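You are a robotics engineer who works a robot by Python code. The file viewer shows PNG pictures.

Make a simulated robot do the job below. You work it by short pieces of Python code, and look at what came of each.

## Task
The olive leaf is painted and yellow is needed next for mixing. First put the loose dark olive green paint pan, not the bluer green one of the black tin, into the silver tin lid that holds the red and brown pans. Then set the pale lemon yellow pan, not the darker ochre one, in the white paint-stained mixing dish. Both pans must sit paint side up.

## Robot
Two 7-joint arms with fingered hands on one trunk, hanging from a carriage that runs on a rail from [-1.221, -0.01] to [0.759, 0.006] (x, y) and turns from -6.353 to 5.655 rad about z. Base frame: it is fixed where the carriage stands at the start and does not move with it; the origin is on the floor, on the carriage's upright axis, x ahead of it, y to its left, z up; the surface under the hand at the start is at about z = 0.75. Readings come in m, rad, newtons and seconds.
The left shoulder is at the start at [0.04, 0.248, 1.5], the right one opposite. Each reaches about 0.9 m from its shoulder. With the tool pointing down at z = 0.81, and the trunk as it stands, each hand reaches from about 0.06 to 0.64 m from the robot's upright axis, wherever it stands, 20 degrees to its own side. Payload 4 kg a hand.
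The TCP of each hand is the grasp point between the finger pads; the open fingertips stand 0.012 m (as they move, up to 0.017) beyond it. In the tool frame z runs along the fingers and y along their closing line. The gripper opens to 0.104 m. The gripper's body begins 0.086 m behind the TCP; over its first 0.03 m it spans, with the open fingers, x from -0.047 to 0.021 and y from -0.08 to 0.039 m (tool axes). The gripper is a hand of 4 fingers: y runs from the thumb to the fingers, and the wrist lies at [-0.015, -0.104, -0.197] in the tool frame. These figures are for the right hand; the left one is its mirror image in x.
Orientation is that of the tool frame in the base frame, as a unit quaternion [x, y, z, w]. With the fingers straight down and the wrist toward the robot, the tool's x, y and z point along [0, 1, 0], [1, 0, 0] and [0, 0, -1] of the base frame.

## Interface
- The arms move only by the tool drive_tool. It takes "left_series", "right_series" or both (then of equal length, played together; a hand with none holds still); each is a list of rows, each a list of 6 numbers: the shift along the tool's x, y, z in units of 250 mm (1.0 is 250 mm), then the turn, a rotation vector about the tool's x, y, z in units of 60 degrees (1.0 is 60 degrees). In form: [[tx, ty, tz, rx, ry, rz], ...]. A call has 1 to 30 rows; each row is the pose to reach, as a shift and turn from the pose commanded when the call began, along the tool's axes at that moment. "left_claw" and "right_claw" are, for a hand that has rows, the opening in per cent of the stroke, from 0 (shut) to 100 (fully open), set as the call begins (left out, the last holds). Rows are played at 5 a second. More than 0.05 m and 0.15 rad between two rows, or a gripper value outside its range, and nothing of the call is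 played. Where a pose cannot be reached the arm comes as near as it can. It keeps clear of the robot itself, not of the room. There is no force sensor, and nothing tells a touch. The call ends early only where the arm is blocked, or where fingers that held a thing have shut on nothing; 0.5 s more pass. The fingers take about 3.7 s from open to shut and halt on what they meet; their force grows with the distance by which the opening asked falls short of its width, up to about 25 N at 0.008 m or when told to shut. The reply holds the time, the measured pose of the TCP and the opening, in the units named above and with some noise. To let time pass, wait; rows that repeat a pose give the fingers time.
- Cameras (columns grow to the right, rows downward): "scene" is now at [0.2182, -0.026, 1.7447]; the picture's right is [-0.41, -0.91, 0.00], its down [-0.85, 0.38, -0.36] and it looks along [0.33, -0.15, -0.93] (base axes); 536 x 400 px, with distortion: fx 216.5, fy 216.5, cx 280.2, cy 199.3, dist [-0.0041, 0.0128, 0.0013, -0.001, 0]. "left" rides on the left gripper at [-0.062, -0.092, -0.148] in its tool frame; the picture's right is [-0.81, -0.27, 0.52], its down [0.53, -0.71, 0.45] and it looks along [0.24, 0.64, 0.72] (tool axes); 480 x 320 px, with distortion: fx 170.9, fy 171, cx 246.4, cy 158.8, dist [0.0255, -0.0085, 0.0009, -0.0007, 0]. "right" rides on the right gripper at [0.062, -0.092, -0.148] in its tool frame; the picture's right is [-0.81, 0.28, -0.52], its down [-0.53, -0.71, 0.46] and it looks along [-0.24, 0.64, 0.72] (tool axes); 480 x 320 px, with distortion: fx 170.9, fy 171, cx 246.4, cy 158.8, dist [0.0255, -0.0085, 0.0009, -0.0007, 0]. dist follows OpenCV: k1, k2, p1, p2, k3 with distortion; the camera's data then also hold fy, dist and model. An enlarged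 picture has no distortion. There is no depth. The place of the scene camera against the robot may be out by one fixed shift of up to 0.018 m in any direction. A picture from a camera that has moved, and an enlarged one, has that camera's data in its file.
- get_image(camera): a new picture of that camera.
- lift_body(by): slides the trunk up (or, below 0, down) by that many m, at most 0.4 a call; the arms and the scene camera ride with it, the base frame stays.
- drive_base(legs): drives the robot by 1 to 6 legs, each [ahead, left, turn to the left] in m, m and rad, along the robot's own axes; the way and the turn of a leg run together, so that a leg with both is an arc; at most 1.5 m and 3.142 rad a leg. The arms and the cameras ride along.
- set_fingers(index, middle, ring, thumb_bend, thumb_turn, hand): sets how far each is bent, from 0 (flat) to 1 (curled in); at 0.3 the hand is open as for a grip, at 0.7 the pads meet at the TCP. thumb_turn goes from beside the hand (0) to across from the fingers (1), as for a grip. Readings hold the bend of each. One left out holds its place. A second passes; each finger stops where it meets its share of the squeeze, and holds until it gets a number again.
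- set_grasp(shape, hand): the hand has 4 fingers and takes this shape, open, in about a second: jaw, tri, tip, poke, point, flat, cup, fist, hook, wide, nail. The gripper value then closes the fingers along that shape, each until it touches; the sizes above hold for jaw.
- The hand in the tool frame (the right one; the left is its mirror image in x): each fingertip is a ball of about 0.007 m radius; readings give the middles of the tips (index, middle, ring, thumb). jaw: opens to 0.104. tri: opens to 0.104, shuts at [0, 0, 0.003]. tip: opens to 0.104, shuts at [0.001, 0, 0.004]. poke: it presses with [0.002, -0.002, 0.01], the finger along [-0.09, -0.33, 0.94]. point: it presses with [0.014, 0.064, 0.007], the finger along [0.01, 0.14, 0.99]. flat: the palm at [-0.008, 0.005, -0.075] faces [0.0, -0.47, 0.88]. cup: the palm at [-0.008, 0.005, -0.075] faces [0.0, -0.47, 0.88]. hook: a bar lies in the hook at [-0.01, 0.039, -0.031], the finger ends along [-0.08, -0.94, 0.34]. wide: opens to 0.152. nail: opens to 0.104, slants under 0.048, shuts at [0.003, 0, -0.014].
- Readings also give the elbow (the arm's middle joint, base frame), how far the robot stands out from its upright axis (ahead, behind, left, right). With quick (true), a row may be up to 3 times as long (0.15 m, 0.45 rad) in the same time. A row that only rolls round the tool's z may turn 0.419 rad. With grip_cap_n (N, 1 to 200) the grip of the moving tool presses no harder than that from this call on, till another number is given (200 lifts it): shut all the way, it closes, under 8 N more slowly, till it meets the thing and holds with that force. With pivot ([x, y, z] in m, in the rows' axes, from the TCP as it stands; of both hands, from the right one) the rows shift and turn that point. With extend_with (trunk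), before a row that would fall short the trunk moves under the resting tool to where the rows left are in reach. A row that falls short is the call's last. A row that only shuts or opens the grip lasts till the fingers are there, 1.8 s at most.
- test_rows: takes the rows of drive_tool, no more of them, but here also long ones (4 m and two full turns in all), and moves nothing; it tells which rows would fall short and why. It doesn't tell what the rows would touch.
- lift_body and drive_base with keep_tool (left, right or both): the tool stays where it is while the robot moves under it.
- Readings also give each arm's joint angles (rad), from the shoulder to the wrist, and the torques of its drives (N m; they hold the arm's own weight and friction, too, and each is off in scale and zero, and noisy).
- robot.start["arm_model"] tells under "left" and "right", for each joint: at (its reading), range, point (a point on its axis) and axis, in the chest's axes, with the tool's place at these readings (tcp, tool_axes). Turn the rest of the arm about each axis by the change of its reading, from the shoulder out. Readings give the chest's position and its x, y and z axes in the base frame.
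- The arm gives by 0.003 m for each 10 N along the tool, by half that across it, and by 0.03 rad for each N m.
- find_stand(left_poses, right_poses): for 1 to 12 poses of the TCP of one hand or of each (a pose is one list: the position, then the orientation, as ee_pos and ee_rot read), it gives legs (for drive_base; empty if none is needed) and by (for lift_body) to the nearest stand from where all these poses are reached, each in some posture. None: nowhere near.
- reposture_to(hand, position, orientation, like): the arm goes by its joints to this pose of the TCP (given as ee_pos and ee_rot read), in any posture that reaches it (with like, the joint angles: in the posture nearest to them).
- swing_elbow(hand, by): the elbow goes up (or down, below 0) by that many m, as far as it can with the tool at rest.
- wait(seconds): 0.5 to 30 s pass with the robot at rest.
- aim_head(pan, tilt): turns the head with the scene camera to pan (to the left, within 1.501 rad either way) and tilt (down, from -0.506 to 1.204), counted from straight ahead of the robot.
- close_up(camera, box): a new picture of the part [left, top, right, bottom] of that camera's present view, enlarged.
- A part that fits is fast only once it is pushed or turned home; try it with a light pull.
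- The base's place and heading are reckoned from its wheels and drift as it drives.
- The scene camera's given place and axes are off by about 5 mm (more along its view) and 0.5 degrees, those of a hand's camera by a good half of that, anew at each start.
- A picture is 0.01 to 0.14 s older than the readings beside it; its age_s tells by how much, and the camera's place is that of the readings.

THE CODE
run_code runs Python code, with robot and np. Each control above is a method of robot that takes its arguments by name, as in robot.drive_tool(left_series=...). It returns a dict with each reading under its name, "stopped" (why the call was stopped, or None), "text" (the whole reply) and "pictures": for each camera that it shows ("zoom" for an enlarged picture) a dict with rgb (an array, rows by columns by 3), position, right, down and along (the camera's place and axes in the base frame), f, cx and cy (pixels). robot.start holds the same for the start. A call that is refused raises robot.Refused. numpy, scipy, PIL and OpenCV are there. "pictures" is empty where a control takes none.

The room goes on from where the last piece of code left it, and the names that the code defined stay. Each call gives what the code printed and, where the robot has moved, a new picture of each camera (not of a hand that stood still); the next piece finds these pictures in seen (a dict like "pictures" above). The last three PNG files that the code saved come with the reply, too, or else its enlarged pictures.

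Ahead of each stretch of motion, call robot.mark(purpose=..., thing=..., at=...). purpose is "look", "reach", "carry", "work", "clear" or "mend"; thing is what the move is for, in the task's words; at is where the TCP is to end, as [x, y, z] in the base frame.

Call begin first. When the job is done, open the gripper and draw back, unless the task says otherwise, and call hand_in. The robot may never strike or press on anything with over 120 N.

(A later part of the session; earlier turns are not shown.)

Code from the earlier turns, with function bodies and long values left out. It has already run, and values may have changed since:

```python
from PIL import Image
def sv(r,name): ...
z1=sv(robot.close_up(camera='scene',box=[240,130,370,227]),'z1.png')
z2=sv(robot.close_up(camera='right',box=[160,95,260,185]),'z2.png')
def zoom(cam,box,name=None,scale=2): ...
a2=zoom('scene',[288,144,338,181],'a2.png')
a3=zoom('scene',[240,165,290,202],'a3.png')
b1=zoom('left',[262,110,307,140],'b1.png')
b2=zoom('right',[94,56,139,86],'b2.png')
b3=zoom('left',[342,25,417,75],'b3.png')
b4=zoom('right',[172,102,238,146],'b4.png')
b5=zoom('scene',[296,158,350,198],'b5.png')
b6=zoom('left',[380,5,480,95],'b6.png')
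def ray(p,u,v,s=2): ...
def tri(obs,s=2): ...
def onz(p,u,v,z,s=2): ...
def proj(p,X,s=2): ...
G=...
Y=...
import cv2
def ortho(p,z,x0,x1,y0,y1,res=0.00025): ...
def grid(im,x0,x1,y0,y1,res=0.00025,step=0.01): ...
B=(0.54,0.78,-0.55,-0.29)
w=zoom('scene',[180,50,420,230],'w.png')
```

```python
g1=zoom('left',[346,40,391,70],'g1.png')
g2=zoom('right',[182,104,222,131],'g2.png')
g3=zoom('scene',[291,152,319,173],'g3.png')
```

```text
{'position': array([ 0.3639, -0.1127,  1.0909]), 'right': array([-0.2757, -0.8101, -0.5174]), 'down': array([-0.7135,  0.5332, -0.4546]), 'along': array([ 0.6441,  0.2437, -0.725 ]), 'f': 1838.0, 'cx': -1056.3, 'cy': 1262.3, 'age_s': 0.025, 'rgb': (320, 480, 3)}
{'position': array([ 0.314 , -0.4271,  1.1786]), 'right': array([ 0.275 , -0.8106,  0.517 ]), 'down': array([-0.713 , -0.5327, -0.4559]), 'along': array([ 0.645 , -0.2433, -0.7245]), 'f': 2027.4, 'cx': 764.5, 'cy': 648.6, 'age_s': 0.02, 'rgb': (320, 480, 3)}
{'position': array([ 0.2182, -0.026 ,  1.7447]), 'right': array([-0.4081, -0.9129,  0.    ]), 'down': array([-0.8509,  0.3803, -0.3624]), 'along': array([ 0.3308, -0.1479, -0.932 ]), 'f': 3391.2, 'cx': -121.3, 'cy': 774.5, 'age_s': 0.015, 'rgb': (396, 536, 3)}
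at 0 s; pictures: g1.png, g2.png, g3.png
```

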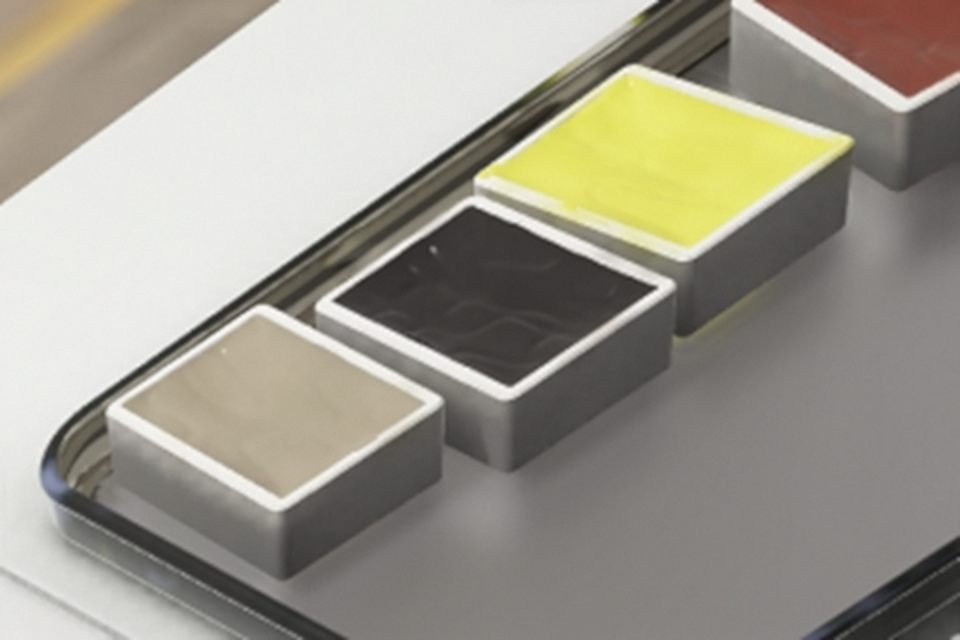

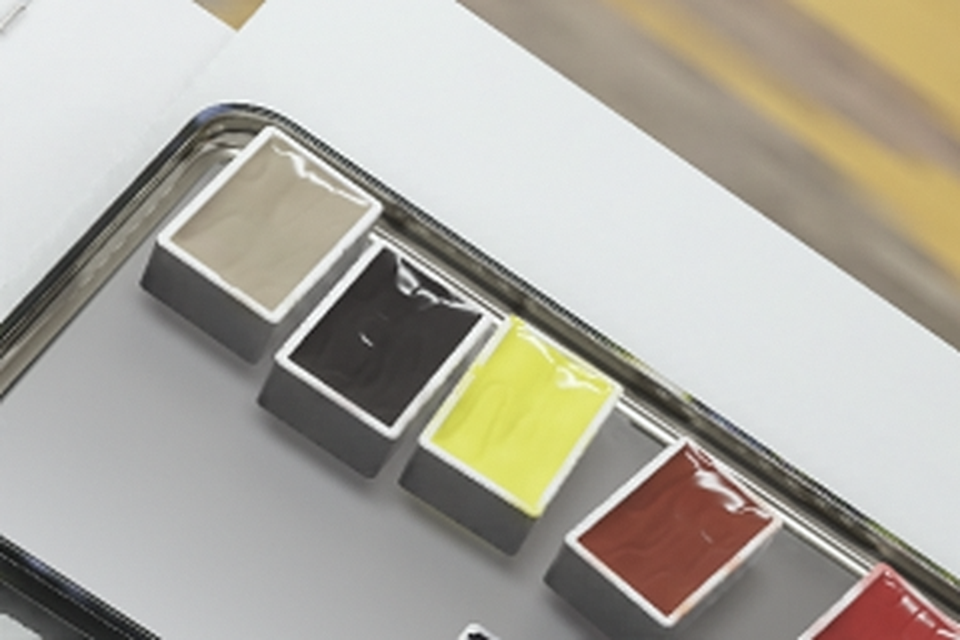

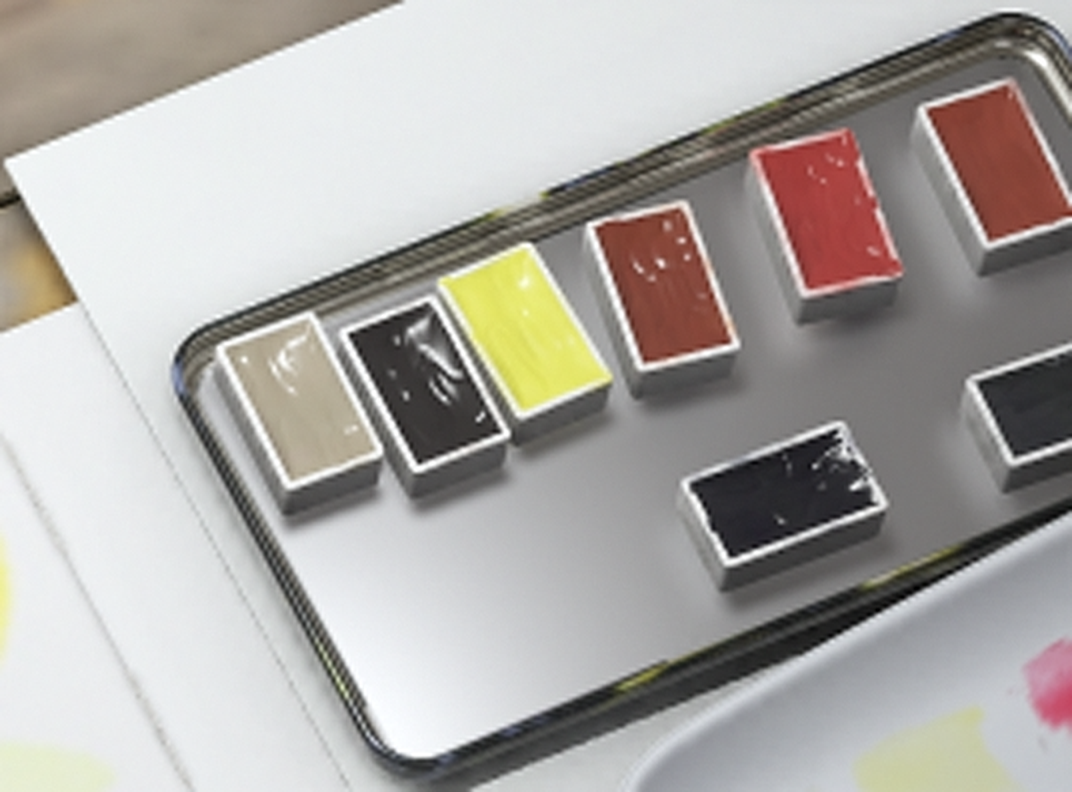

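```python
from scipy.spatial.transform import Rotation as Rot
B=(0.68,0.75,-0.43,-0.32)
ims=[ortho(p,0.7723,*B,res=0.0001) for p in (g1,g2,g3)]
Image.fromarray(np.vstack([grid(i,*B,res=0.0001)[100:400] for i in ims])).save('o3.png')
for p,im in zip((g1,g2,g3),ims):
    col=im[:,650:700].astype(float).mean(1)
    g=col.mean(1); 
    rim=np.argmax(g[120:]<(g[100:130].mean()*0.7))+120
    yel=np.where((col[:,0]-col[:,2])>60)[0]
    print('rim x',0.75-rim*1e-4,'yellow',0.75-yel[0]*1e-4,0.75-yel[-1]*1e-4,'tan',(0.73-p['position'][0])/(p['position'][2]-0.77))
def Rdown(yaw,pitch=0):
    # yaw: direction of tool y in the base plane
    R0=np.array([[0,1,0],[1,0,0],[0,0,-1.]]).T
    return Rot.from_euler('z',yaw,degrees=True)*Rot.from_matrix(R0)*Rot.from_euler('x',pitch,degrees=True)
def pose(p,yaw,pitch=0): return [float(v) for v in list(p)+list(Rdown(yaw,pitch).as_quat())]
Pg=[pose([0.686,-0.128,0.76],28),pose([0.686,-0.128,0.83],28),pose([0.668,-0.355,0.76],0),pose([0.668,-0.355,0.83],0)]
Py=[pose([0.71,-0.387,0.76],0),pose([0.71,-0.387,0.83],0),pose([0.59,-0.44,0.77],0)]
for nm,kw in dict(R=dict(right_poses=Pg+Py),L=dict(left_poses=Pg+Py),LR=dict(left_poses=Pg,right_poses=Py)).items():
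    print(nm,robot.find_stand(**kw)['text'])
Pg2=[pose([0.686,-0.128,0.76],-62),pose([0.686,-0.128,0.83],-62),pose([0.668,-0.36,0.76],-90),pose([0.668,-0.36,0.83],-90)]
print(robot.find_stand(left_poses=Pg2,right_poses=Py)['text'])
print(robot.find_stand(left_poses=Pg2[:2]+Pg[2:],right_poses=Py)['text'])
```

```text
rim x 0.7316 yellow 0.7245 0.6973 tan 1.1408538485509505
rim x 0.7298 yellow 0.7221 0.6956 tan 1.0181106216348506
rim x 0.7319 yellow 0.7232 0.6959 tan 0.5250846414281318
R legs: [[0.0672, 0.0005, 0.0]]
by: -0.4
L legs: [[0.1422, 0.0011, 0.0], [0.0, 0.0, -1.047]]
by: -0.4
LR legs: [[0.2922, 0.0023, 0.0], [0.0, 0.0, -0.524]]
by: -0.5
legs: [[0.231, 0.0019, 0.0], [0.0, 0.0, -0.524]]
by: -0.5
legs: [[0.2922, 0.0023, 0.0], [0.0, 0.0, -0.524]]
by: -0.5
at 0 s; pictures: scene, o3.png
```

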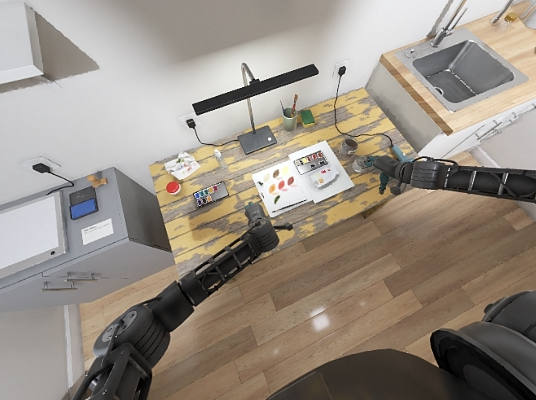

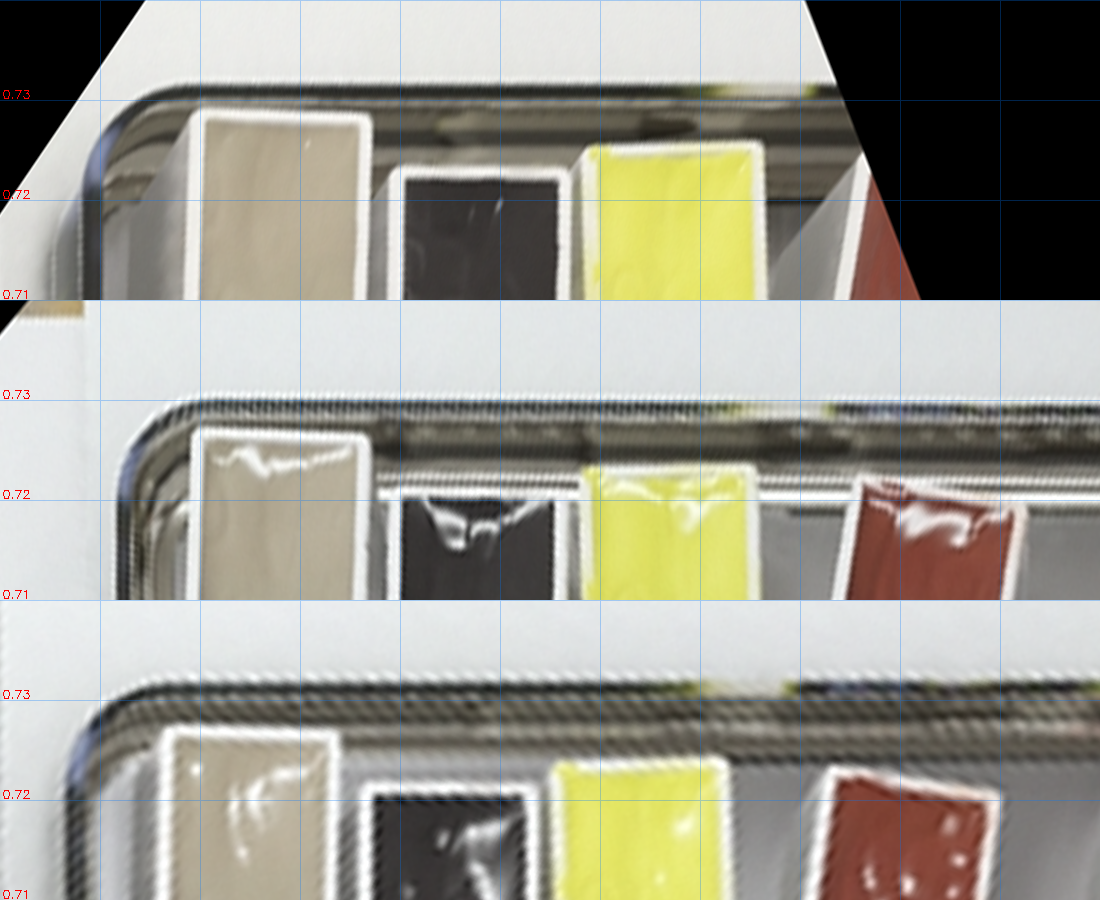

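```python
pb=onz(w,334,367,0.77);print('post',pb)
for z in (1.1,1.15,1.2,1.25): print(z,proj(w,[pb[0],pb[1],z]),'head ends',onz(w,83,287,z),onz(w,619,100,z),'mid',onz(w,337,140,z))
print('jar1',onz(w,742,445,0.75),'jar2',onz(w,793,510,0.75),'cup',onz(w,490,335,0.75),'spray',onz(w,200,512,0.75),'clip',onz(w,364,640,0.76))
print('table edge',onz(w,640,792,0.75),onz(w,940,640,0.75))
from scipy.optimize import least_squares
AM=robot.start['arm_model']
def fk(h,q):
    m=AM[h];R=np.eye(3);t=np.zeros(3);pts=[]
    for i in range(7):
        p=np.array(m['point'][i]);a=np.array(m['axis'][i]);a=a/np.linalg.norm(a)
        pts.append(R@p+t)
        Ri=Rot.from_rotvec(a*(q[i]-m['at'][i])).as_matrix()
        t=R@(p-Ri@p)+t;R=R@Ri
    return R@np.array(m['tcp'])+t,R@np.array(m['tool_axes']).T,pts
def ik(h,p,R,stand,q0):
    bx,hd,cz=stand;Rb=Rot.from_euler('z',hd)
    pc=Rb.inv().apply(np.array(p)-[bx,0,cz]);Rc=Rb.inv()*R
    rg=np.array(AM[h]['range']);mid=rg.mean(1);hw=(rg[:,1]-rg[:,0])/2
    def f(q):
        pp,RR,_=fk(h,q)
        return np.r_[(pp-pc)*100,(Rot.from_matrix(RR)*Rc.inv()).as_rotvec()*30,0.1*(q-q0),0.3*((q-mid)/hw)**3]
    s=least_squares(f,q0,bounds=(rg[:,0],rg[:,1]))
    pp,RR,pts=fk(h,s.x)
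    return s.x,np.linalg.norm(pp-pc),np.min(np.minimum(s.x-rg[:,0],rg[:,1]-s.x)),Rb.apply(pts[3])+[bx,0,cz]
for stand in [(0.2,0,1.4),(0.2,0,1.3),(0.25,-0.3,1.4),(0.25,-0.5,1.4),(0.3,-0.4,1.4),(0.3,-0.5,1.5),(0.3,-0.7,1.4)]:
    print(stand)
    for h,p,yaw in [('left',[0.686,-0.128,0.76],-62),('left',[0.668,-0.36,0.76],-90),('left',[0.668,-0.36,0.76],0),('left',[0.71,-0.387,0.76],0),('right',[0.686,-0.128,0.76],28),('right',[0.71,-0.387,0.76],0),('right',[0.59,-0.44,0.77],0)]:
        q,e,m,el=ik(h,p,Rdown(yaw),stand,np.array(AM[h]['at']))
        print('  ',h,p,yaw,q.round(2),round(e,4),round(m,2),el.round(2))
```

```text
post [ 0.9769 -0.2083  0.77  ]
1.1 [293.8493 136.306 ] head ends [0.8857 0.0192 1.1   ] [ 0.8956 -0.5047  1.1   ] mid [ 0.9564 -0.243   1.1   ]
1.15 [285.1783  86.4774] head ends [0.8339 0.0157 1.15  ] [ 0.8431 -0.4675  1.15  ] mid [ 0.8991 -0.2262  1.15  ]
1.2 [275.4788  30.7374] head ends [0.7821 0.0122 1.2   ] [ 0.7905 -0.4304  1.2   ] mid [ 0.8419 -0.2094  1.2   ]
1.25 [264.5559 -32.0322] head ends [0.7304 0.0087 1.25  ] [ 0.738  -0.3933  1.25  ] mid [ 0.7846 -0.1925  1.25  ]
jar1 [ 0.6791 -0.6271  0.75  ] jar2 [ 0.5751 -0.6362  0.75  ] cup [ 0.9571 -0.4148  0.75  ] spray [0.8617 0.0116 0.75  ] clip [ 0.6247 -0.1039  0.76  ]
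table edge [ 0.3471 -0.3067  0.75  ] [ 0.363  -0.6994  0.75  ]
(0.2, 0, 1.4)
   left [0.686, -0.128, 0.76] -62 [ 0.67 -0.13 -1.33  0.6   1.07 -0.43 -0.49] 0.0001 0.27 [0.44 0.18 1.15]
   left [0.668, -0.36, 0.76] -90 [ 0.74 -0.4  -1.57  0.48  1.44 -0.43 -0.92] 0.1136 0.0 [0.43 0.09 1.19]
   left [0.668, -0.36, 0.76] 0 [ 0.62 -0.4  -1.57  0.66 -0.06 -0.86  1.64] 0.124 0.0 [0.41 0.09 1.17]
   left [0.71, -0.387, 0.76] 0 [ 0.67 -0.4  -1.57  0.64 -0.01 -0.81  1.62] 0.1556 0.0 [0.42 0.09 1.18]
   right [0.686, -0.128, 0.76] 28 [ 0.28  0.45 -0.89  1.31  0.35 -0.55  0.29] 0.0 0.86 [ 0.34 -0.37  1.11]
   right [0.71, -0.387, 0.76] 0 [ 0.2   0.72 -0.68  1.19  0.48 -0.43  0.49] 0.0 1.12 [ 0.32 -0.45  1.15]
   right [0.59, -0.44, 0.77] 0 [-0.18  0.99 -0.57  1.49  0.26 -0.31  0.84] 0.0 0.97 [ 0.23 -0.51  1.21]
(0.2, 0, 1.3)
   left [0.686, -0.128, 0.76] -62 [ 0.79  0.11 -1.43  1.14  0.83 -0.65 -0.  ] 0.0 0.51 [0.47 0.25 1.07]
   left [0.668, -0.36, 0.76] -90 [ 0.88 -0.4  -1.57  0.59  1.41 -0.56 -0.75] 0.0722 0.0 [0.46 0.09 1.12]
   left [0.668, -0.36, 0.76] 0 [ 0.74 -0.4  -1.57  0.81  0.08 -1.05  1.57] 0.0895 0.0 [0.43 0.09 1.09]
   left [0.71, -0.387, 0.76] 0 [ 0.8  -0.4  -1.57  0.77  0.13 -0.96  1.56] 0.1194 0.0 [0.45 0.09 1.1 ]
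   right [0.686, -0.128, 0.76] 28 [ 0.26  0.58 -0.82  1.66  0.39 -0.81  0.33] 0.0 0.85 [ 0.33 -0.41  1.03]
   right [0.71, -0.387, 0.76] 0 [ 0.12  0.9  -0.56  1.56  0.52 -0.66  0.56] 0.0 0.95 [ 0.29 -0.49  1.09]
   right [0.59, -0.44, 0.77] 0 [-0.32  1.29 -0.47  1.83  0.28 -0.43  1.07] 0.0 0.69 [ 0.23 -0.56  1.19]
(0.25, -0.3, 1.4)
   left [0.686, -0.128, 0.76] -62 [ 0.66  0.37 -1.56  1.24  0.38 -0.45  0.62] 0.0 0.78 [0.57 0.25 1.15]
   left [0.668, -0.36, 0.76] -90 [ 0.77 -0.4  -1.53  0.23  1.64 -0.4  -0.99] 0.0431 0.0 [0.51 0.02 1.2 ]
   left [0.668, -0.36, 0.76] 0 [ 0.68 -0.4  -1.57  0.51  0.04 -0.98  1.8 ] 0.0638 0.0 [0.49 0.02 1.18]
   left [0.71, -0.387, 0.76] 0 [ 0.73 -0.4  -1.57  0.47  0.1  -0.9   1.77] 0.0896 0.0 [0.5  0.02 1.19]
   right [0.686, -0.128, 0.76] 28 [ 0.36  0.26 -1.06  1.22  0.42 -0.57  0.09] 0.0 0.67 [ 0.32 -0.34  1.11]
   right [0.71, -0.387, 0.76] 0 [ 0.38  0.49 -0.82  1.09  0.55 -0.48  0.21] 0.0 0.89 [ 0.3  -0.41  1.13]
   right [0.59, -0.44, 0.77] 0 [ 0.13  0.83 -0.79  1.43  0.54 -0.39  0.35] 0.0 1.08 [ 0.2  -0.48  1.17]
(0.25, -0.5, 1.4)
   left [0.686, -0.128, 0.76] -62 [ 0.57  0.59 -1.48  1.41  0.17 -0.49  0.89] 0.0 0.99 [0.62 0.26 1.16]
   left [0.668, -0.36, 0.76] -90 [ 0.74 -0.31 -0.97  0.19  1.25 -0.44 -1.03] 0.0123 0.09 [ 0.53 -0.01  1.19]
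   left [0.668, -0.36, 0.76] 0 [ 0.73 -0.4  -1.57  0.33  0.15 -0.98  1.87] 0.0332 0.0 [ 0.5  -0.03  1.19]
   left [0.71, -0.387, 0.76] 0 [ 0.78 -0.4  -1.57  0.28  0.21 -0.9   1.82] 0.0576 0.0 [ 0.51 -0.03  1.2 ]
   right [0.686, -0.128, 0.76] 28 [ 0.47  0.07 -1.18  1.    0.57 -0.54 -0.11] 0.0 0.47 [ 0.31 -0.31  1.12]
   right [0.71, -0.387, 0.76] 0 [ 0.55  0.23 -0.91  0.81  0.7  -0.46 -0.08] 0.0 0.64 [ 0.3  -0.37  1.14]
   right [0.59, -0.44, 0.77] 0 [ 0.31  0.61 -0.86  1.27  0.72 -0.48 -0.01] 0.0 1.01 [ 0.18 -0.43  1.14]
(0.3, -0.4, 1.4)
   left [0.686, -0.128, 0.76] -62 [ 0.54  0.5  -1.5   1.44  0.11 -0.56  0.86] 0.0 0.9 [0.63 0.27 1.14]
   left [0.668, -0.36, 0.76] -90 [ 0.71 -0.4  -1.31  0.21  1.39 -0.39 -0.91] 0.011 0.0 [ 0.55 -0.    1.19]
   left [0.668, -0.36, 0.76] 0 [ 0.65 -0.4  -1.57  0.51  0.03 -1.07  1.88] 0.0423 0.0 [0.53 0.   1.17]
   left [0.71, -0.387, 0.76] 0 [ 0.71 -0.4  -1.57  0.46  0.1  -0.99  1.85] 0.0643 0.0 [ 0.55 -0.    1.18]
   right [0.686, -0.128, 0.76] 28 [ 0.3   0.27 -1.1   1.31  0.37 -0.59  0.07] 0.0 0.68 [ 0.32 -0.34  1.1 ]
   right [0.71, -0.387, 0.76] 0 [ 0.34  0.5  -0.86  1.18  0.52 -0.49  0.19] 0.0 0.9 [ 0.3  -0.41  1.13]
   right [0.59, -0.44, 0.77] 0 [ 0.12  0.84 -0.84  1.48  0.55 -0.39  0.3 ] 0.0 1.03 [ 0.2  -0.47  1.17]
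(0.3, -0.5, 1.5)
   left [0.686, -0.128, 0.76] -62 [ 0.41  0.36 -1.45  1.02 -0.19 -0.32  1.12] 0.0 0.76 [0.61 0.21 1.21]
   left [0.668, -0.36, 0.76] -90 [ 0.58 -0.32 -0.99  0.18  1.3  -0.26 -1.16] 0.0605 0.08 [0.55 0.   1.26]
   left [0.668, -0.36, 0.76] 0 [ 0.58 -0.4  -1.57  0.28 -0.03 -0.85  2.02] 0.0811 0.0 [ 0.52 -0.01  1.26]
   left [0.71, -0.387, 0.76] 0 [ 0.63 -0.4  -1.57  0.24  0.03 -0.8   1.97] 0.1038 0.0 [ 0.53 -0.02  1.27]
   right [0.686, -0.128, 0.76] 28 [ 0.43 -0.07 -1.24  0.56  0.92 -0.22 -0.5 ] 0.0002 0.33 [ 0.37 -0.26  1.21]
   right [0.71, -0.387, 0.76] 0 [ 0.56 -0.04 -0.27  0.2   1.18 -0.25 -1.3 ] 0.0089 0.16 [ 0.4  -0.31  1.24]
   right [0.59, -0.44, 0.77] 0 [ 0.53  0.56 -1.48  0.9   0.35 -0.04  0.73] 0.0 0.87 [ 0.28 -0.44  1.25]
(0.3, -0.7, 1.4)
   left [0.686, -0.128, 0.76] -62 [ 0.36  0.76 -1.38  1.63 -0.14 -0.63  1.21] 0.0 0.88 [0.69 0.26 1.16]
   left [0.668, -0.36, 0.76] -90 [ 0.71  0.14 -1.48  0.86  0.86 -0.38  0.03] 0.0 0.54 [0.66 0.04 1.16]
   left [0.668, -0.36, 0.76] 0 [ 0.68 -0.38 -1.37  0.3   0.   -1.09  1.96] 0.0008 0.03 [ 0.54 -0.07  1.18]
   left [0.71, -0.387, 0.76] 0 [ 0.74 -0.39 -1.34  0.19  0.04 -0.98  1.9 ] 0.0203 0.01 [ 0.55 -0.08  1.19]
   right [0.686, -0.128, 0.76] 28 [ 0.43  0.01 -1.25  1.04  0.59 -0.57 -0.23] 0.0 0.41 [ 0.3  -0.29  1.11]
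   right [0.71, -0.387, 0.76] 0 [ 0.57  0.13 -0.99  0.79  0.76 -0.47 -0.22] 0.0 0.53 [ 0.31 -0.35  1.14]
   right [0.59, -0.44, 0.77] 0 [ 0.36  0.5  -0.9   1.24  0.8  -0.53 -0.24] 0.0 0.9 [ 0.18 -0.4   1.13]
at 0 s; pictures: none, as the robot has not moved
```

```python
for stand in [(0.2,0,1.38),(0.25,0,1.4),(0.25,0,1.38),(0.28,0,1.38),(0.2,0.3,1.4)]:
    print(stand)
    for h,p,yaw in [('left',[0.68,0.2,0.87],-60),('right',[0.686,-0.128,0.75],-62),('right',[0.668,-0.36,0.755],-90),('right',[0.668,-0.36,0.755],-62),('right',[0.71,-0.387,0.76],0),('right',[0.59,-0.44,0.77],0),('right',[0.57,-0.44,0.89],0)]:
        q,e,m,el=ik(h,p,Rdown(yaw),stand,np.array(AM[h]['at']))
        print('  ',h,p,yaw,q.round(2),round(e,4),round(m,2),el.round(2))
```

```text
(0.2, 0, 1.38)
   left [0.68, 0.2, 0.87] -60 [ 0.52  0.88 -1.04  1.62  1.29 -0.69 -0.6 ] 0.0 0.89 [0.37 0.48 1.19]
   right [0.686, -0.128, 0.75] -62 [ 0.31  0.03 -0.76  1.06 -0.39 -1.44  1.88] 0.0 0.44 [ 0.36 -0.24  1.08]
   right [0.668, -0.36, 0.755] -90 [ 0.18  0.23 -0.31  1.19 -0.35 -1.48  1.89] 0.0 0.53 [ 0.33 -0.31  1.07]
   right [0.668, -0.36, 0.755] -62 [ 0.06  0.39 -0.4   1.37 -0.28 -1.23  1.59] 0.0 0.78 [ 0.29 -0.36  1.08]
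   right [0.71, -0.387, 0.76] 0 [ 0.18  0.75 -0.65  1.28  0.48 -0.48  0.51] 0.0 1.16 [ 0.31 -0.46  1.14]
   right [0.59, -0.44, 0.77] 0 [-0.21  1.04 -0.55  1.57  0.26 -0.35  0.87] 0.0 0.94 [ 0.23 -0.52  1.2 ]
   right [0.57, -0.44, 0.89] 0 [-0.35  1.54 -0.55  1.98  0.07 -0.43  1.48] 0.0 0.54 [ 0.26 -0.57  1.35]
(0.25, 0, 1.4)
   left [0.68, 0.2, 0.87] -60 [ 0.56  0.99 -1.25  1.73  1.23 -0.52 -0.47] 0.0 0.78 [0.41 0.5  1.23]
   right [0.686, -0.128, 0.75] -62 [ 0.17  0.05 -0.73  1.16 -0.48 -1.43  1.91] 0.0 0.45 [ 0.37 -0.24  1.08]
   right [0.668, -0.36, 0.755] -90 [ 0.04  0.23 -0.28  1.29 -0.39 -1.45  1.91] 0.0 0.55 [ 0.33 -0.32  1.08]
   right [0.668, -0.36, 0.755] -62 [-0.08  0.4  -0.38  1.44 -0.33 -1.2   1.64] 0.0 0.8 [ 0.3  -0.36  1.1 ]
   right [0.71, -0.387, 0.76] 0 [ 0.04  0.8  -0.63  1.36  0.34 -0.43  0.66] 0.0 1.16 [ 0.33 -0.47  1.16]
   right [0.59, -0.44, 0.77] 0 [-0.38  1.01 -0.46  1.59  0.05 -0.29  1.03] 0.0 0.77 [ 0.25 -0.52  1.22]
   right [0.57, -0.44, 0.89] 0 [-0.33  1.59 -0.74  2.01 -0.33 -0.45  1.89] 0.0 0.5 [ 0.31 -0.57  1.38]
(0.25, 0, 1.38)
   left [0.68, 0.2, 0.87] -60 [ 0.58  1.02 -1.24  1.78  1.22 -0.55 -0.43] 0.0 0.73 [0.4  0.51 1.22]
   right [0.686, -0.128, 0.75] -62 [ 0.14  0.05 -0.71  1.25 -0.5  -1.48  1.86] 0.0 0.46 [ 0.36 -0.25  1.06]
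   right [0.668, -0.36, 0.755] -90 [ 0.01  0.23 -0.25  1.38 -0.4  -1.5   1.87] 0.0 0.51 [ 0.32 -0.32  1.06]
   right [0.668, -0.36, 0.755] -62 [-0.1   0.42 -0.36  1.52 -0.31 -1.25  1.61] 0.0 0.76 [ 0.29 -0.37  1.08]
   right [0.71, -0.387, 0.76] 0 [ 0.02  0.84 -0.61  1.44  0.35 -0.47  0.67] 0.0 1.08 [ 0.32 -0.48  1.15]
   right [0.59, -0.44, 0.77] 0 [-0.42  1.08 -0.45  1.66  0.03 -0.32  1.1 ] 0.0 0.73 [ 0.25 -0.53  1.22]
   right [0.57, -0.44, 0.89] 0 [-0.25  1.66 -0.82  2.07 -0.33 -0.46  1.93] 0.0 0.44 [ 0.31 -0.57  1.38]
(0.28, 0, 1.38)
   left [0.68, 0.2, 0.87] -60 [ 0.63  1.09 -1.37  1.87  1.14 -0.48 -0.3 ] 0.0 0.64 [0.43 0.52 1.24]
   right [0.686, -0.128, 0.75] -62 [ 0.05  0.06 -0.69  1.35 -0.56 -1.49  1.85] 0.0 0.46 [ 0.36 -0.25  1.06]
   right [0.668, -0.36, 0.755] -90 [-0.08  0.23 -0.22  1.47 -0.42 -1.51  1.87] 0.0 0.5 [ 0.32 -0.32  1.06]
   right [0.668, -0.36, 0.755] -62 [-0.19  0.43 -0.35  1.6  -0.33 -1.25  1.63] 0.0 0.76 [ 0.29 -0.37  1.08]
   right [0.71, -0.387, 0.76] 0 [-0.08  0.88 -0.58  1.52  0.26 -0.47  0.77] 0.0 0.99 [ 0.33 -0.49  1.16]
   right [0.59, -0.44, 0.77] 0 [-0.55  1.09 -0.37  1.71 -0.11 -0.31  1.23] 0.0 0.6 [ 0.26 -0.53  1.23]
   right [0.57, -0.44, 0.89] 0 [-0.2   1.71 -0.95  2.11 -0.5  -0.5   2.1 ] 0.0 0.4 [ 0.34 -0.57  1.4 ]
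(0.2, 0.3, 1.4)
   left [0.68, 0.2, 0.87] -60 [ 0.63  0.41 -1.03  1.26  1.25 -0.89 -0.88] 0.0 0.81 [0.32 0.41 1.16]
   right [0.686, -0.128, 0.75] -62 [ 0.06  0.16 -0.45  1.28 -0.46 -1.45  1.91] 0.0 0.56 [ 0.37 -0.25  1.08]
   right [0.668, -0.36, 0.755] -90 [-0.12  0.32 -0.01  1.36 -0.29 -1.46  1.96] 0.0 0.55 [ 0.34 -0.32  1.09]
   right [0.668, -0.36, 0.755] -62 [-0.27  0.5  -0.15  1.49 -0.22 -1.2   1.76] 0.0 0.81 [ 0.31 -0.38  1.12]
   right [0.71, -0.387, 0.76] 0 [-0.28  0.94 -0.4   1.38  0.18 -0.35  1.05] 0.0 0.87 [ 0.36 -0.48  1.2 ]
   right [0.59, -0.44, 0.77] 0 [-0.81  0.83  0.04  1.58  0.07 -0.23  0.98] 0.0 0.34 [ 0.25 -0.5   1.23]
   right [0.57, -0.44, 0.89] 0 [-0.14  1.75 -1.23  2.   -0.75 -0.62  2.61] 0.0 0.39 [ 0.42 -0.53  1.43]
at 0 s; pictures: none, as the robot has not moved
```

```python
robot.mark(purpose='reach',thing='loose dark olive green paint pan',at=[0.627,-0.488,0.931])
r=robot.drive_base(legs=[[0.22,0.0018,0.0]]);print(r['stopped'])
r=robot.lift_body(by=-0.10);print(r['text'])
last=r
```

```text
None
t: 3.7
left_ee_pos: [0.6702, -0.0536, 0.8428]
left_ee_rot: [0.71, 0.705, -0.001, 0.0]
left_gripper_width: 0.1036
left_shape: jaw
left_bend: [0.3, 0.3, 0.3, 0.3, 0.97]
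left_fingertips: [[-0.0059, 0.0581, 0.0025], [0.0106, 0.059, 0.0044], [0.028, 0.0593, 0.0004], [-0.001, -0.0593, 0.0022]]
left_joint angles: [0.656, 0.192, -1.497, 1.403, 0.026, -1.213, 1.489]
left_joint torques: [14.47, -3.03, 6.67, 3.75, -0.67, 0.16, 0.12]
left_elbow: [0.4556, 0.2798, 1.1455]
right_ee_pos: [0.6171, -0.4907, 0.9322]
right_ee_rot: [0.71, 0.704, 0.0, 0.0]
right_gripper_width: 0.1038
right_shape: jaw
right_bend: [0.3, 0.3, 0.3, 0.3, 0.97]
right_fingertips: [[0.006, 0.0579, 0.0035], [-0.0115, 0.0583, 0.0044], [-0.0285, 0.059, 0.0001], [-0.0008, -0.0595, 0.0024]]
right_joint angles: [-0.761, 1.566, -0.038, 1.852, 0.424, -0.307, 1.159]
right_joint torques: [7.9, 9.99, 7.39, 0.6, -0.14, 0.24, -0.12]
right_elbow: [0.2692, -0.57, 1.3792]
trunk travel left (down, up): [-0.602, 0.161]
robot x, y, heading: [0.2145, -0.0003, -0.007]
stands out: [0.533, 0.094, 0.347, 0.634]
chest position: [0.2141, 0.0026, 1.4]
chest axes: [[1.0, -0.0077, -0.0002], [0.0077, 1.0, 0.0001], [0.0002, -0.0001, 1.0]]
head pan, tilt: [-0.421, 1.201]
at 4 s; pictures: scene, right, left
```

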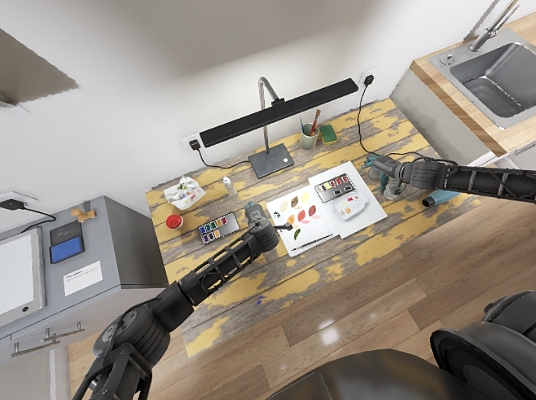

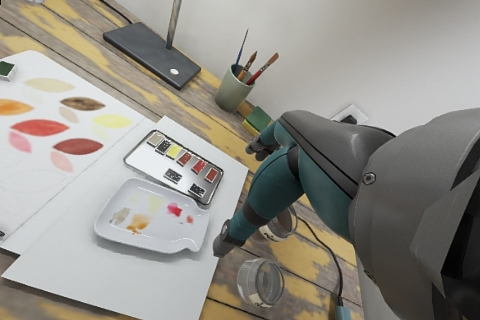

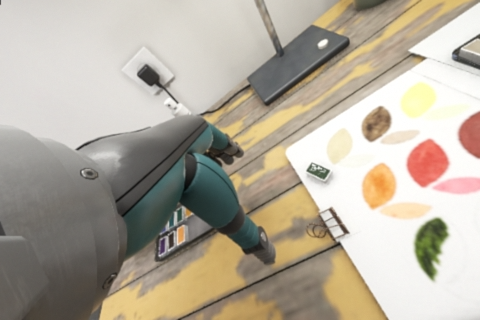

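```python
c1=zoom('left',[289,152,349,192],'c1.png')
c2=zoom('scene',[258,196,294,223],'c2.png')
c3=zoom('right',[115,125,235,210],'c3.png')
c4=zoom('scene',[310,168,372,225])
c5=zoom('right',[85,170,220,260])
```

```text
{'position': array([ 0.5784, -0.1144,  0.9915]), 'right': array([-0.2818, -0.8091, -0.5157]), 'down': array([-0.7115,  0.5368, -0.4535]), 'along': array([ 0.6438,  0.239 , -0.7269]), 'f': 1371.0, 'cx': -339.5, 'cy': 54.3, 'age_s': 0.044, 'rgb': (320, 480, 3)}
{'position': array([ 0.432 , -0.0262,  1.6455]), 'right': array([-0.4151, -0.9098,  0.    ]), 'down': array([-0.848 ,  0.3869, -0.3622]), 'along': array([ 0.3295, -0.1503, -0.9321]), 'f': 3166.5, 'cx': 329.2, 'cy': 48.8, 'age_s': 0.035, 'rgb': (396, 536, 3)}
{'position': array([ 0.5238, -0.4282,  1.0799]), 'right': array([ 0.2688, -0.8126,  0.5172]), 'down': array([-0.7173, -0.5272, -0.4556]), 'along': array([ 0.6429, -0.2485, -0.7245]), 'f': 645.1, 'cx': 506.1, 'cy': 127.3, 'age_s': 0.04, 'rgb': (320, 480, 3)}
{'position': array([ 0.432 , -0.0262,  1.6455]), 'right': array([-0.4151, -0.9098,  0.    ]), 'down': array([-0.848 ,  0.3869, -0.3622]), 'along': array([ 0.3295, -0.1503, -0.9321]), 'f': 1501.8, 'cx': -154.6, 'cy': 217.5, 'age_s': 0.035, 'rgb': (396, 536, 3)}
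{'position': array([ 0.5238, -0.4282,  1.0799]), 'right': array([ 0.2688, -0.8126,  0.5172]), 'down': array([-0.7173, -0.5272, -0.4556]), 'along': array([ 0.6429, -0.2485, -0.7245]), 'f': 612.6, 'cx': 570.9, 'cy': -39.1, 'age_s': 0.04, 'rgb': (320, 480, 3)}
at 4 s; pictures: c1.png, c2.png, c3.png
```

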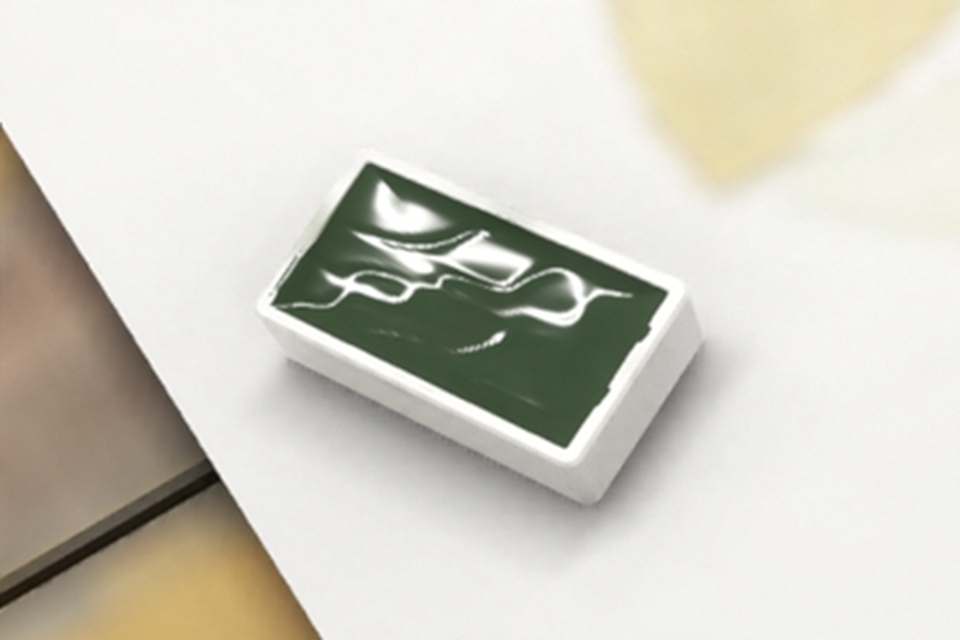

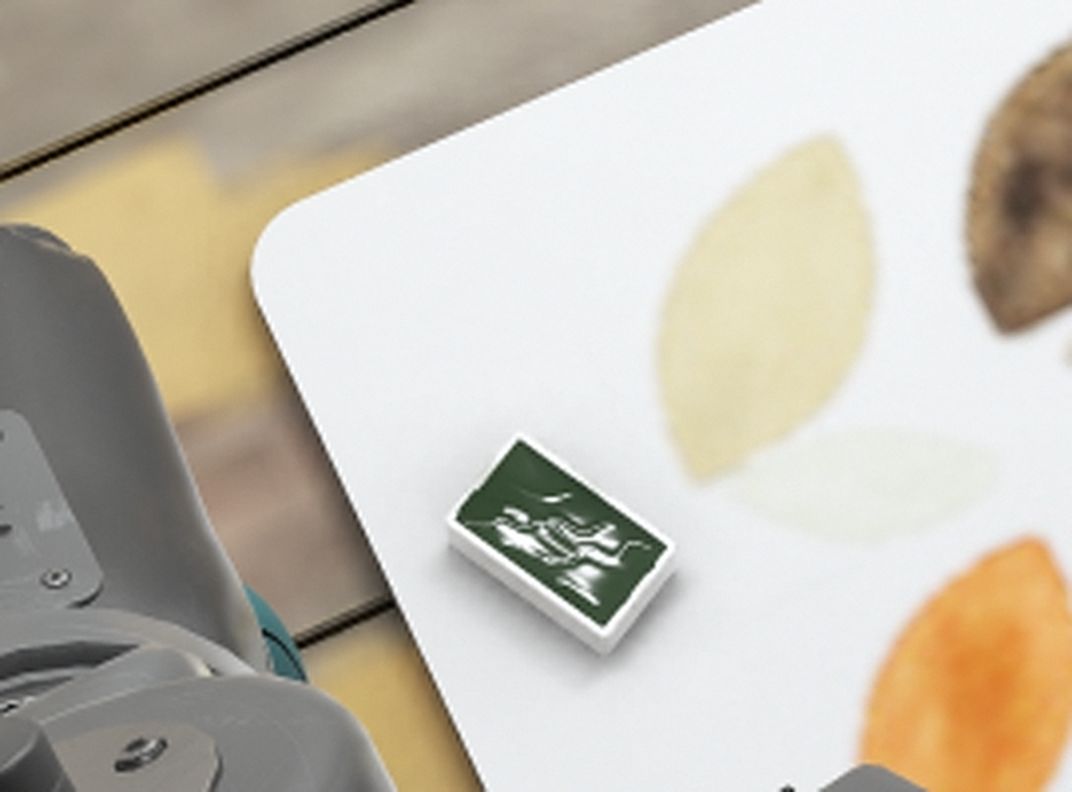

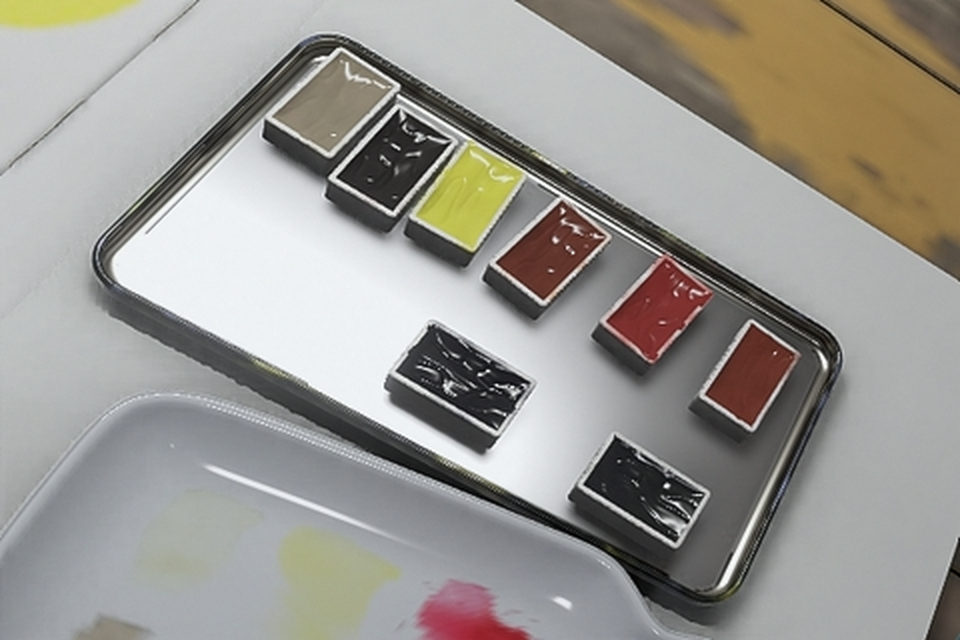

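```python
Gl=[(365,146),(692,285),(574,467),(254,308)];Gs=[(519,431),(679,546),(604,637),(446,519)]
for l,s_ in zip(Gl,Gs): print(onz(c1,*l,0.769),onz(c2,*s_,0.769))
print('G',np.mean([onz(c1,*l,0.769) for l in Gl],0),np.mean([onz(c2,*l,0.769) for l in Gs],0))
Yr=[(468,140),(526,174),(471,253),(409,217)]
print([onz(c3,*l,0.7723) for l in Yr],np.mean([onz(c3,*l,0.7723) for l in Yr],0))
# pan height from the near vertical edge
t=onz(c1,574,466,0.769)
for h in (0.009,0.010,0.011): print(h,proj(c1,t-[0,0,h]))
cmd={h:(np.array(last[h+'_ee_pos']),Rot.from_quat(last[h+'_ee_rot'])) for h in ('left','right')}
def torows(h,poses):
    p0,R0=cmd[h]
    return [[float(v) for v in np.r_[R0.inv().apply(np.array(p)-p0)/0.25,(R0.inv()*R).as_rotvec()/np.radians(60)]] for p,R in poses]
def path(h,ctrl,R1,n,rs=(0,1),ease=True):
    p0,R0=cmd[h];C=np.array([p0]+[np.array(c,float) for c in ctrl]);out=[]
    from math import comb
    k=len(C)-1;T=np.linspace(0,1,400)
    P=sum(comb(k,i)*((1-T)**(k-i)*T**i)[:,None]*C[i] for i in range(k+1))
    L=np.r_[0,np.cumsum(np.linalg.norm(np.diff(P,axis=0),axis=1))]+T*1e-9;L/=L[-1]
    rv=(R0.inv()*R1).as_rotvec()
    for i in range(1,n+1):
        u=i/n;s=(0.4*u+0.6*(3*u*u-2*u**3)) if ease else u
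        a=np.clip((s-rs[0])/(rs[1]-rs[0]),0,1)
        out.append((np.array([np.interp(s,L,P[:,j]) for j in range(3)]),R0*Rot.from_rotvec(rv*a)))
    return out
def go(right=None,left=None,**kw):
    global last
    if right: kw['right_series']=torows('right',right)
    if left: kw['left_series']=torows('left',left)
    r=robot.drive_tool(**kw);last=r
    for h,ps in (('right',right),('left',left)):
        if ps:
            cmd[h]=(np.array(ps[-1][0],float),ps[-1][1])
            print(h,'cmd',cmd[h][0],'meas',r[h+'_ee_pos'],'rot err',(Rot.from_quat(r[h+'_ee_rot'])*cmd[h][1].inv()).as_rotvec(),'w',r[h+'_gripper_width'])
    print('stopped',r['stopped'],'t',r['t'],'tips',r['right_fingertips'],'bend',r['right_bend'],'tq',r['right_joint torques'])
    print('tips world',tips(r)[[0,3]].tolist())
    return r
def tips(r,h='right'):
    return (np.array(r[h+'_ee_pos'])+Rot.from_quat(r[h+'_ee_rot']).apply(np.array(r[h+'_fingertips']))).round(4)
robot.mark(purpose='reach',thing='loose dark olive green paint pan',at=[0.684,-0.129,0.79])
r=robot.set_grasp(shape='nail',hand='right');print(r['text'])
pr=path('right',[[0.684,-0.15,0.93],[0.684,-0.129,0.79]],Rdown(-62),18,rs=(0,0.9))
pl=path('left',[[0.66,0.20,0.87]],Rdown(-55),12);pl=pl+[pl[-1]]*6
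print(robot.test_rows(right_series=torows('right',pr),left_series=torows('left',pl))['text'])
```

```text
[ 0.7046 -0.1292  0.769 ] [ 0.703  -0.1274  0.769 ]
[ 0.6788 -0.1431  0.769 ] [ 0.6775 -0.1414  0.769 ]
[ 0.6704 -0.1276  0.769 ] [ 0.6695 -0.1259  0.769 ]
[ 0.6965 -0.1137  0.769 ] [ 0.6952 -0.1124  0.769 ]
G [ 0.6875 -0.1284  0.769 ] [ 0.6863 -0.1268  0.769 ]
[array([ 0.7261, -0.3799,  0.7723]), array([ 0.7263, -0.3967,  0.7723]), array([ 0.6975, -0.3976,  0.7723]), array([ 0.6975, -0.3807,  0.7723])] [ 0.7119 -0.3887  0.7723]
0.009 [594.3938 505.2307]
0.01 [596.5653 509.476 ]
0.011 [598.7229 513.6939]
t: 4.6
left_ee_pos: [0.6702, -0.0539, 0.8425]
left_ee_rot: [0.71, 0.705, -0.001, 0.0]
left_gripper_width: 0.1036
left_shape: jaw
left_bend: [0.3, 0.3, 0.3, 0.3, 0.97]
left_fingertips: [[-0.0059, 0.0581, 0.0025], [0.0106, 0.059, 0.0044], [0.028, 0.0593, 0.0004], [-0.001, -0.0593, 0.0022]]
left_joint angles: [0.654, 0.192, -1.497, 1.403, 0.026, -1.213, 1.489]
left_joint torques: [15.05, -2.77, 6.84, 4.56, -0.63, 0.09, 0.13]
left_elbow: [0.4556, 0.2798, 1.1455]
right_ee_pos: [0.6173, -0.491, 0.9321]
right_ee_rot: [0.71, 0.704, 0.0, 0.0]
right_gripper_width: 0.0977
right_shape: nail
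right_bend: [0.31, 0.9, 0.92, 0.3, 0.97]
right_fingertips: [[-0.0002, 0.0573, 0.0027], [-0.0092, -0.0034, -0.0414], [-0.0252, -0.0083, -0.051], [-0.0008, -0.0595, 0.0024]]
right_joint angles: [-0.761, 1.564, -0.04, 1.852, 0.424, -0.307, 1.157]
right_joint torques: [7.09, 9.76, 7.43, 1.08, -0.09, 0.27, -0.14]
right_elbow: [0.2692, -0.57, 1.3792]
trunk travel left (down, up): [-0.602, 0.161]
robot x, y, heading: [0.2145, -0.0003, -0.007]
stands out: [0.533, 0.094, 0.347, 0.634]
chest position: [0.2142, 0.0025, 1.4]
chest axes: [[1.0, -0.0077, 0.0], [0.0077, 1.0, 0.0], [0.0, 0.0, 1.0]]
head pan, tilt: [-0.421, 1.201]
every row is in reach
left fingertips at the last pose, as now bent (base frame): [[0.688, 0.148, 0.866], [0.702, 0.157, 0.865], [0.717, 0.166, 0.869], [0.626, 0.248, 0.867]]
right fingertips at the last pose, as now bent (base frame): [[0.71, -0.181, 0.787], [0.672, -0.13, 0.832], [0.656, -0.134, 0.841], [0.654, -0.077, 0.787]]
at 5 s; pictures: scene, right
```

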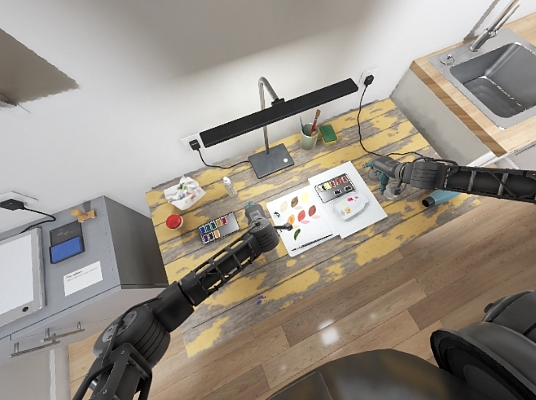

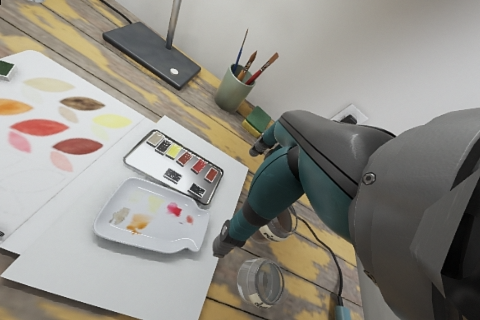

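```python
robot.mark(purpose='reach',thing='loose dark olive green paint pan',at=[0.685,-0.130,0.786])
pr=path('right',[[0.684,-0.15,0.93],[0.685,-0.130,0.786]],Rdown(-61.5),18,rs=(0,0.9))
r=go(right=pr,left=pl,right_claw=27)
def zat(cam,X,half,name=None,scale=2):
    p=robot.get_image(camera=cam)['pictures'][cam]
    H,W=p['rgb'].shape[:2];u,v=proj(p,X,1);hv=half*H/W
    u=np.clip(u,half,W-half);v=np.clip(v,hv,H-hv)
    q=robot.close_up(camera=cam,box=[int(u-half),int(v-hv),int(u+half),int(v+hv)])['pictures']['zoom']
    if name:
        im=Image.fromarray(q['rgb']); im.resize((im.width*scale,im.height*scale),Image.LANCZOS).save(name)
    return q
X=[0.687,-0.129,0.785]
d1=zat('right',X,50,'d1.png');d2=zat('left',X,30,'d2.png');d3=zat('scene',X,22,'d3.png')
```

```text
right cmd [ 0.685 -0.13   0.786] meas [0.6831, -0.1314, 0.7835] rot err [-0.0024  0.0014  0.0037] w 0.0278
left cmd [0.66 0.2  0.87] meas [0.6603, 0.1983, 0.8681] rot err [0.0019 0.0006 0.0004] w 0.1034
stopped None t 9.0 tips [[0.0015, 0.0214, -0.0141], [-0.009, -0.0052, -0.047], [-0.0252, -0.0073, -0.0547], [0.003, -0.023, -0.0147]] bend [0.71, 0.93, 0.95, 0.5, 1.0] tq [11.07, -4.62, 1.57, 6.96, -0.59, -0.11, -0.07]
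tips world [[0.6947, -0.1494, 0.7976], [0.6747, -0.1098, 0.7982]]
at 9 s; pictures: scene, right, left, d1.png, d2.png, d3.png
```

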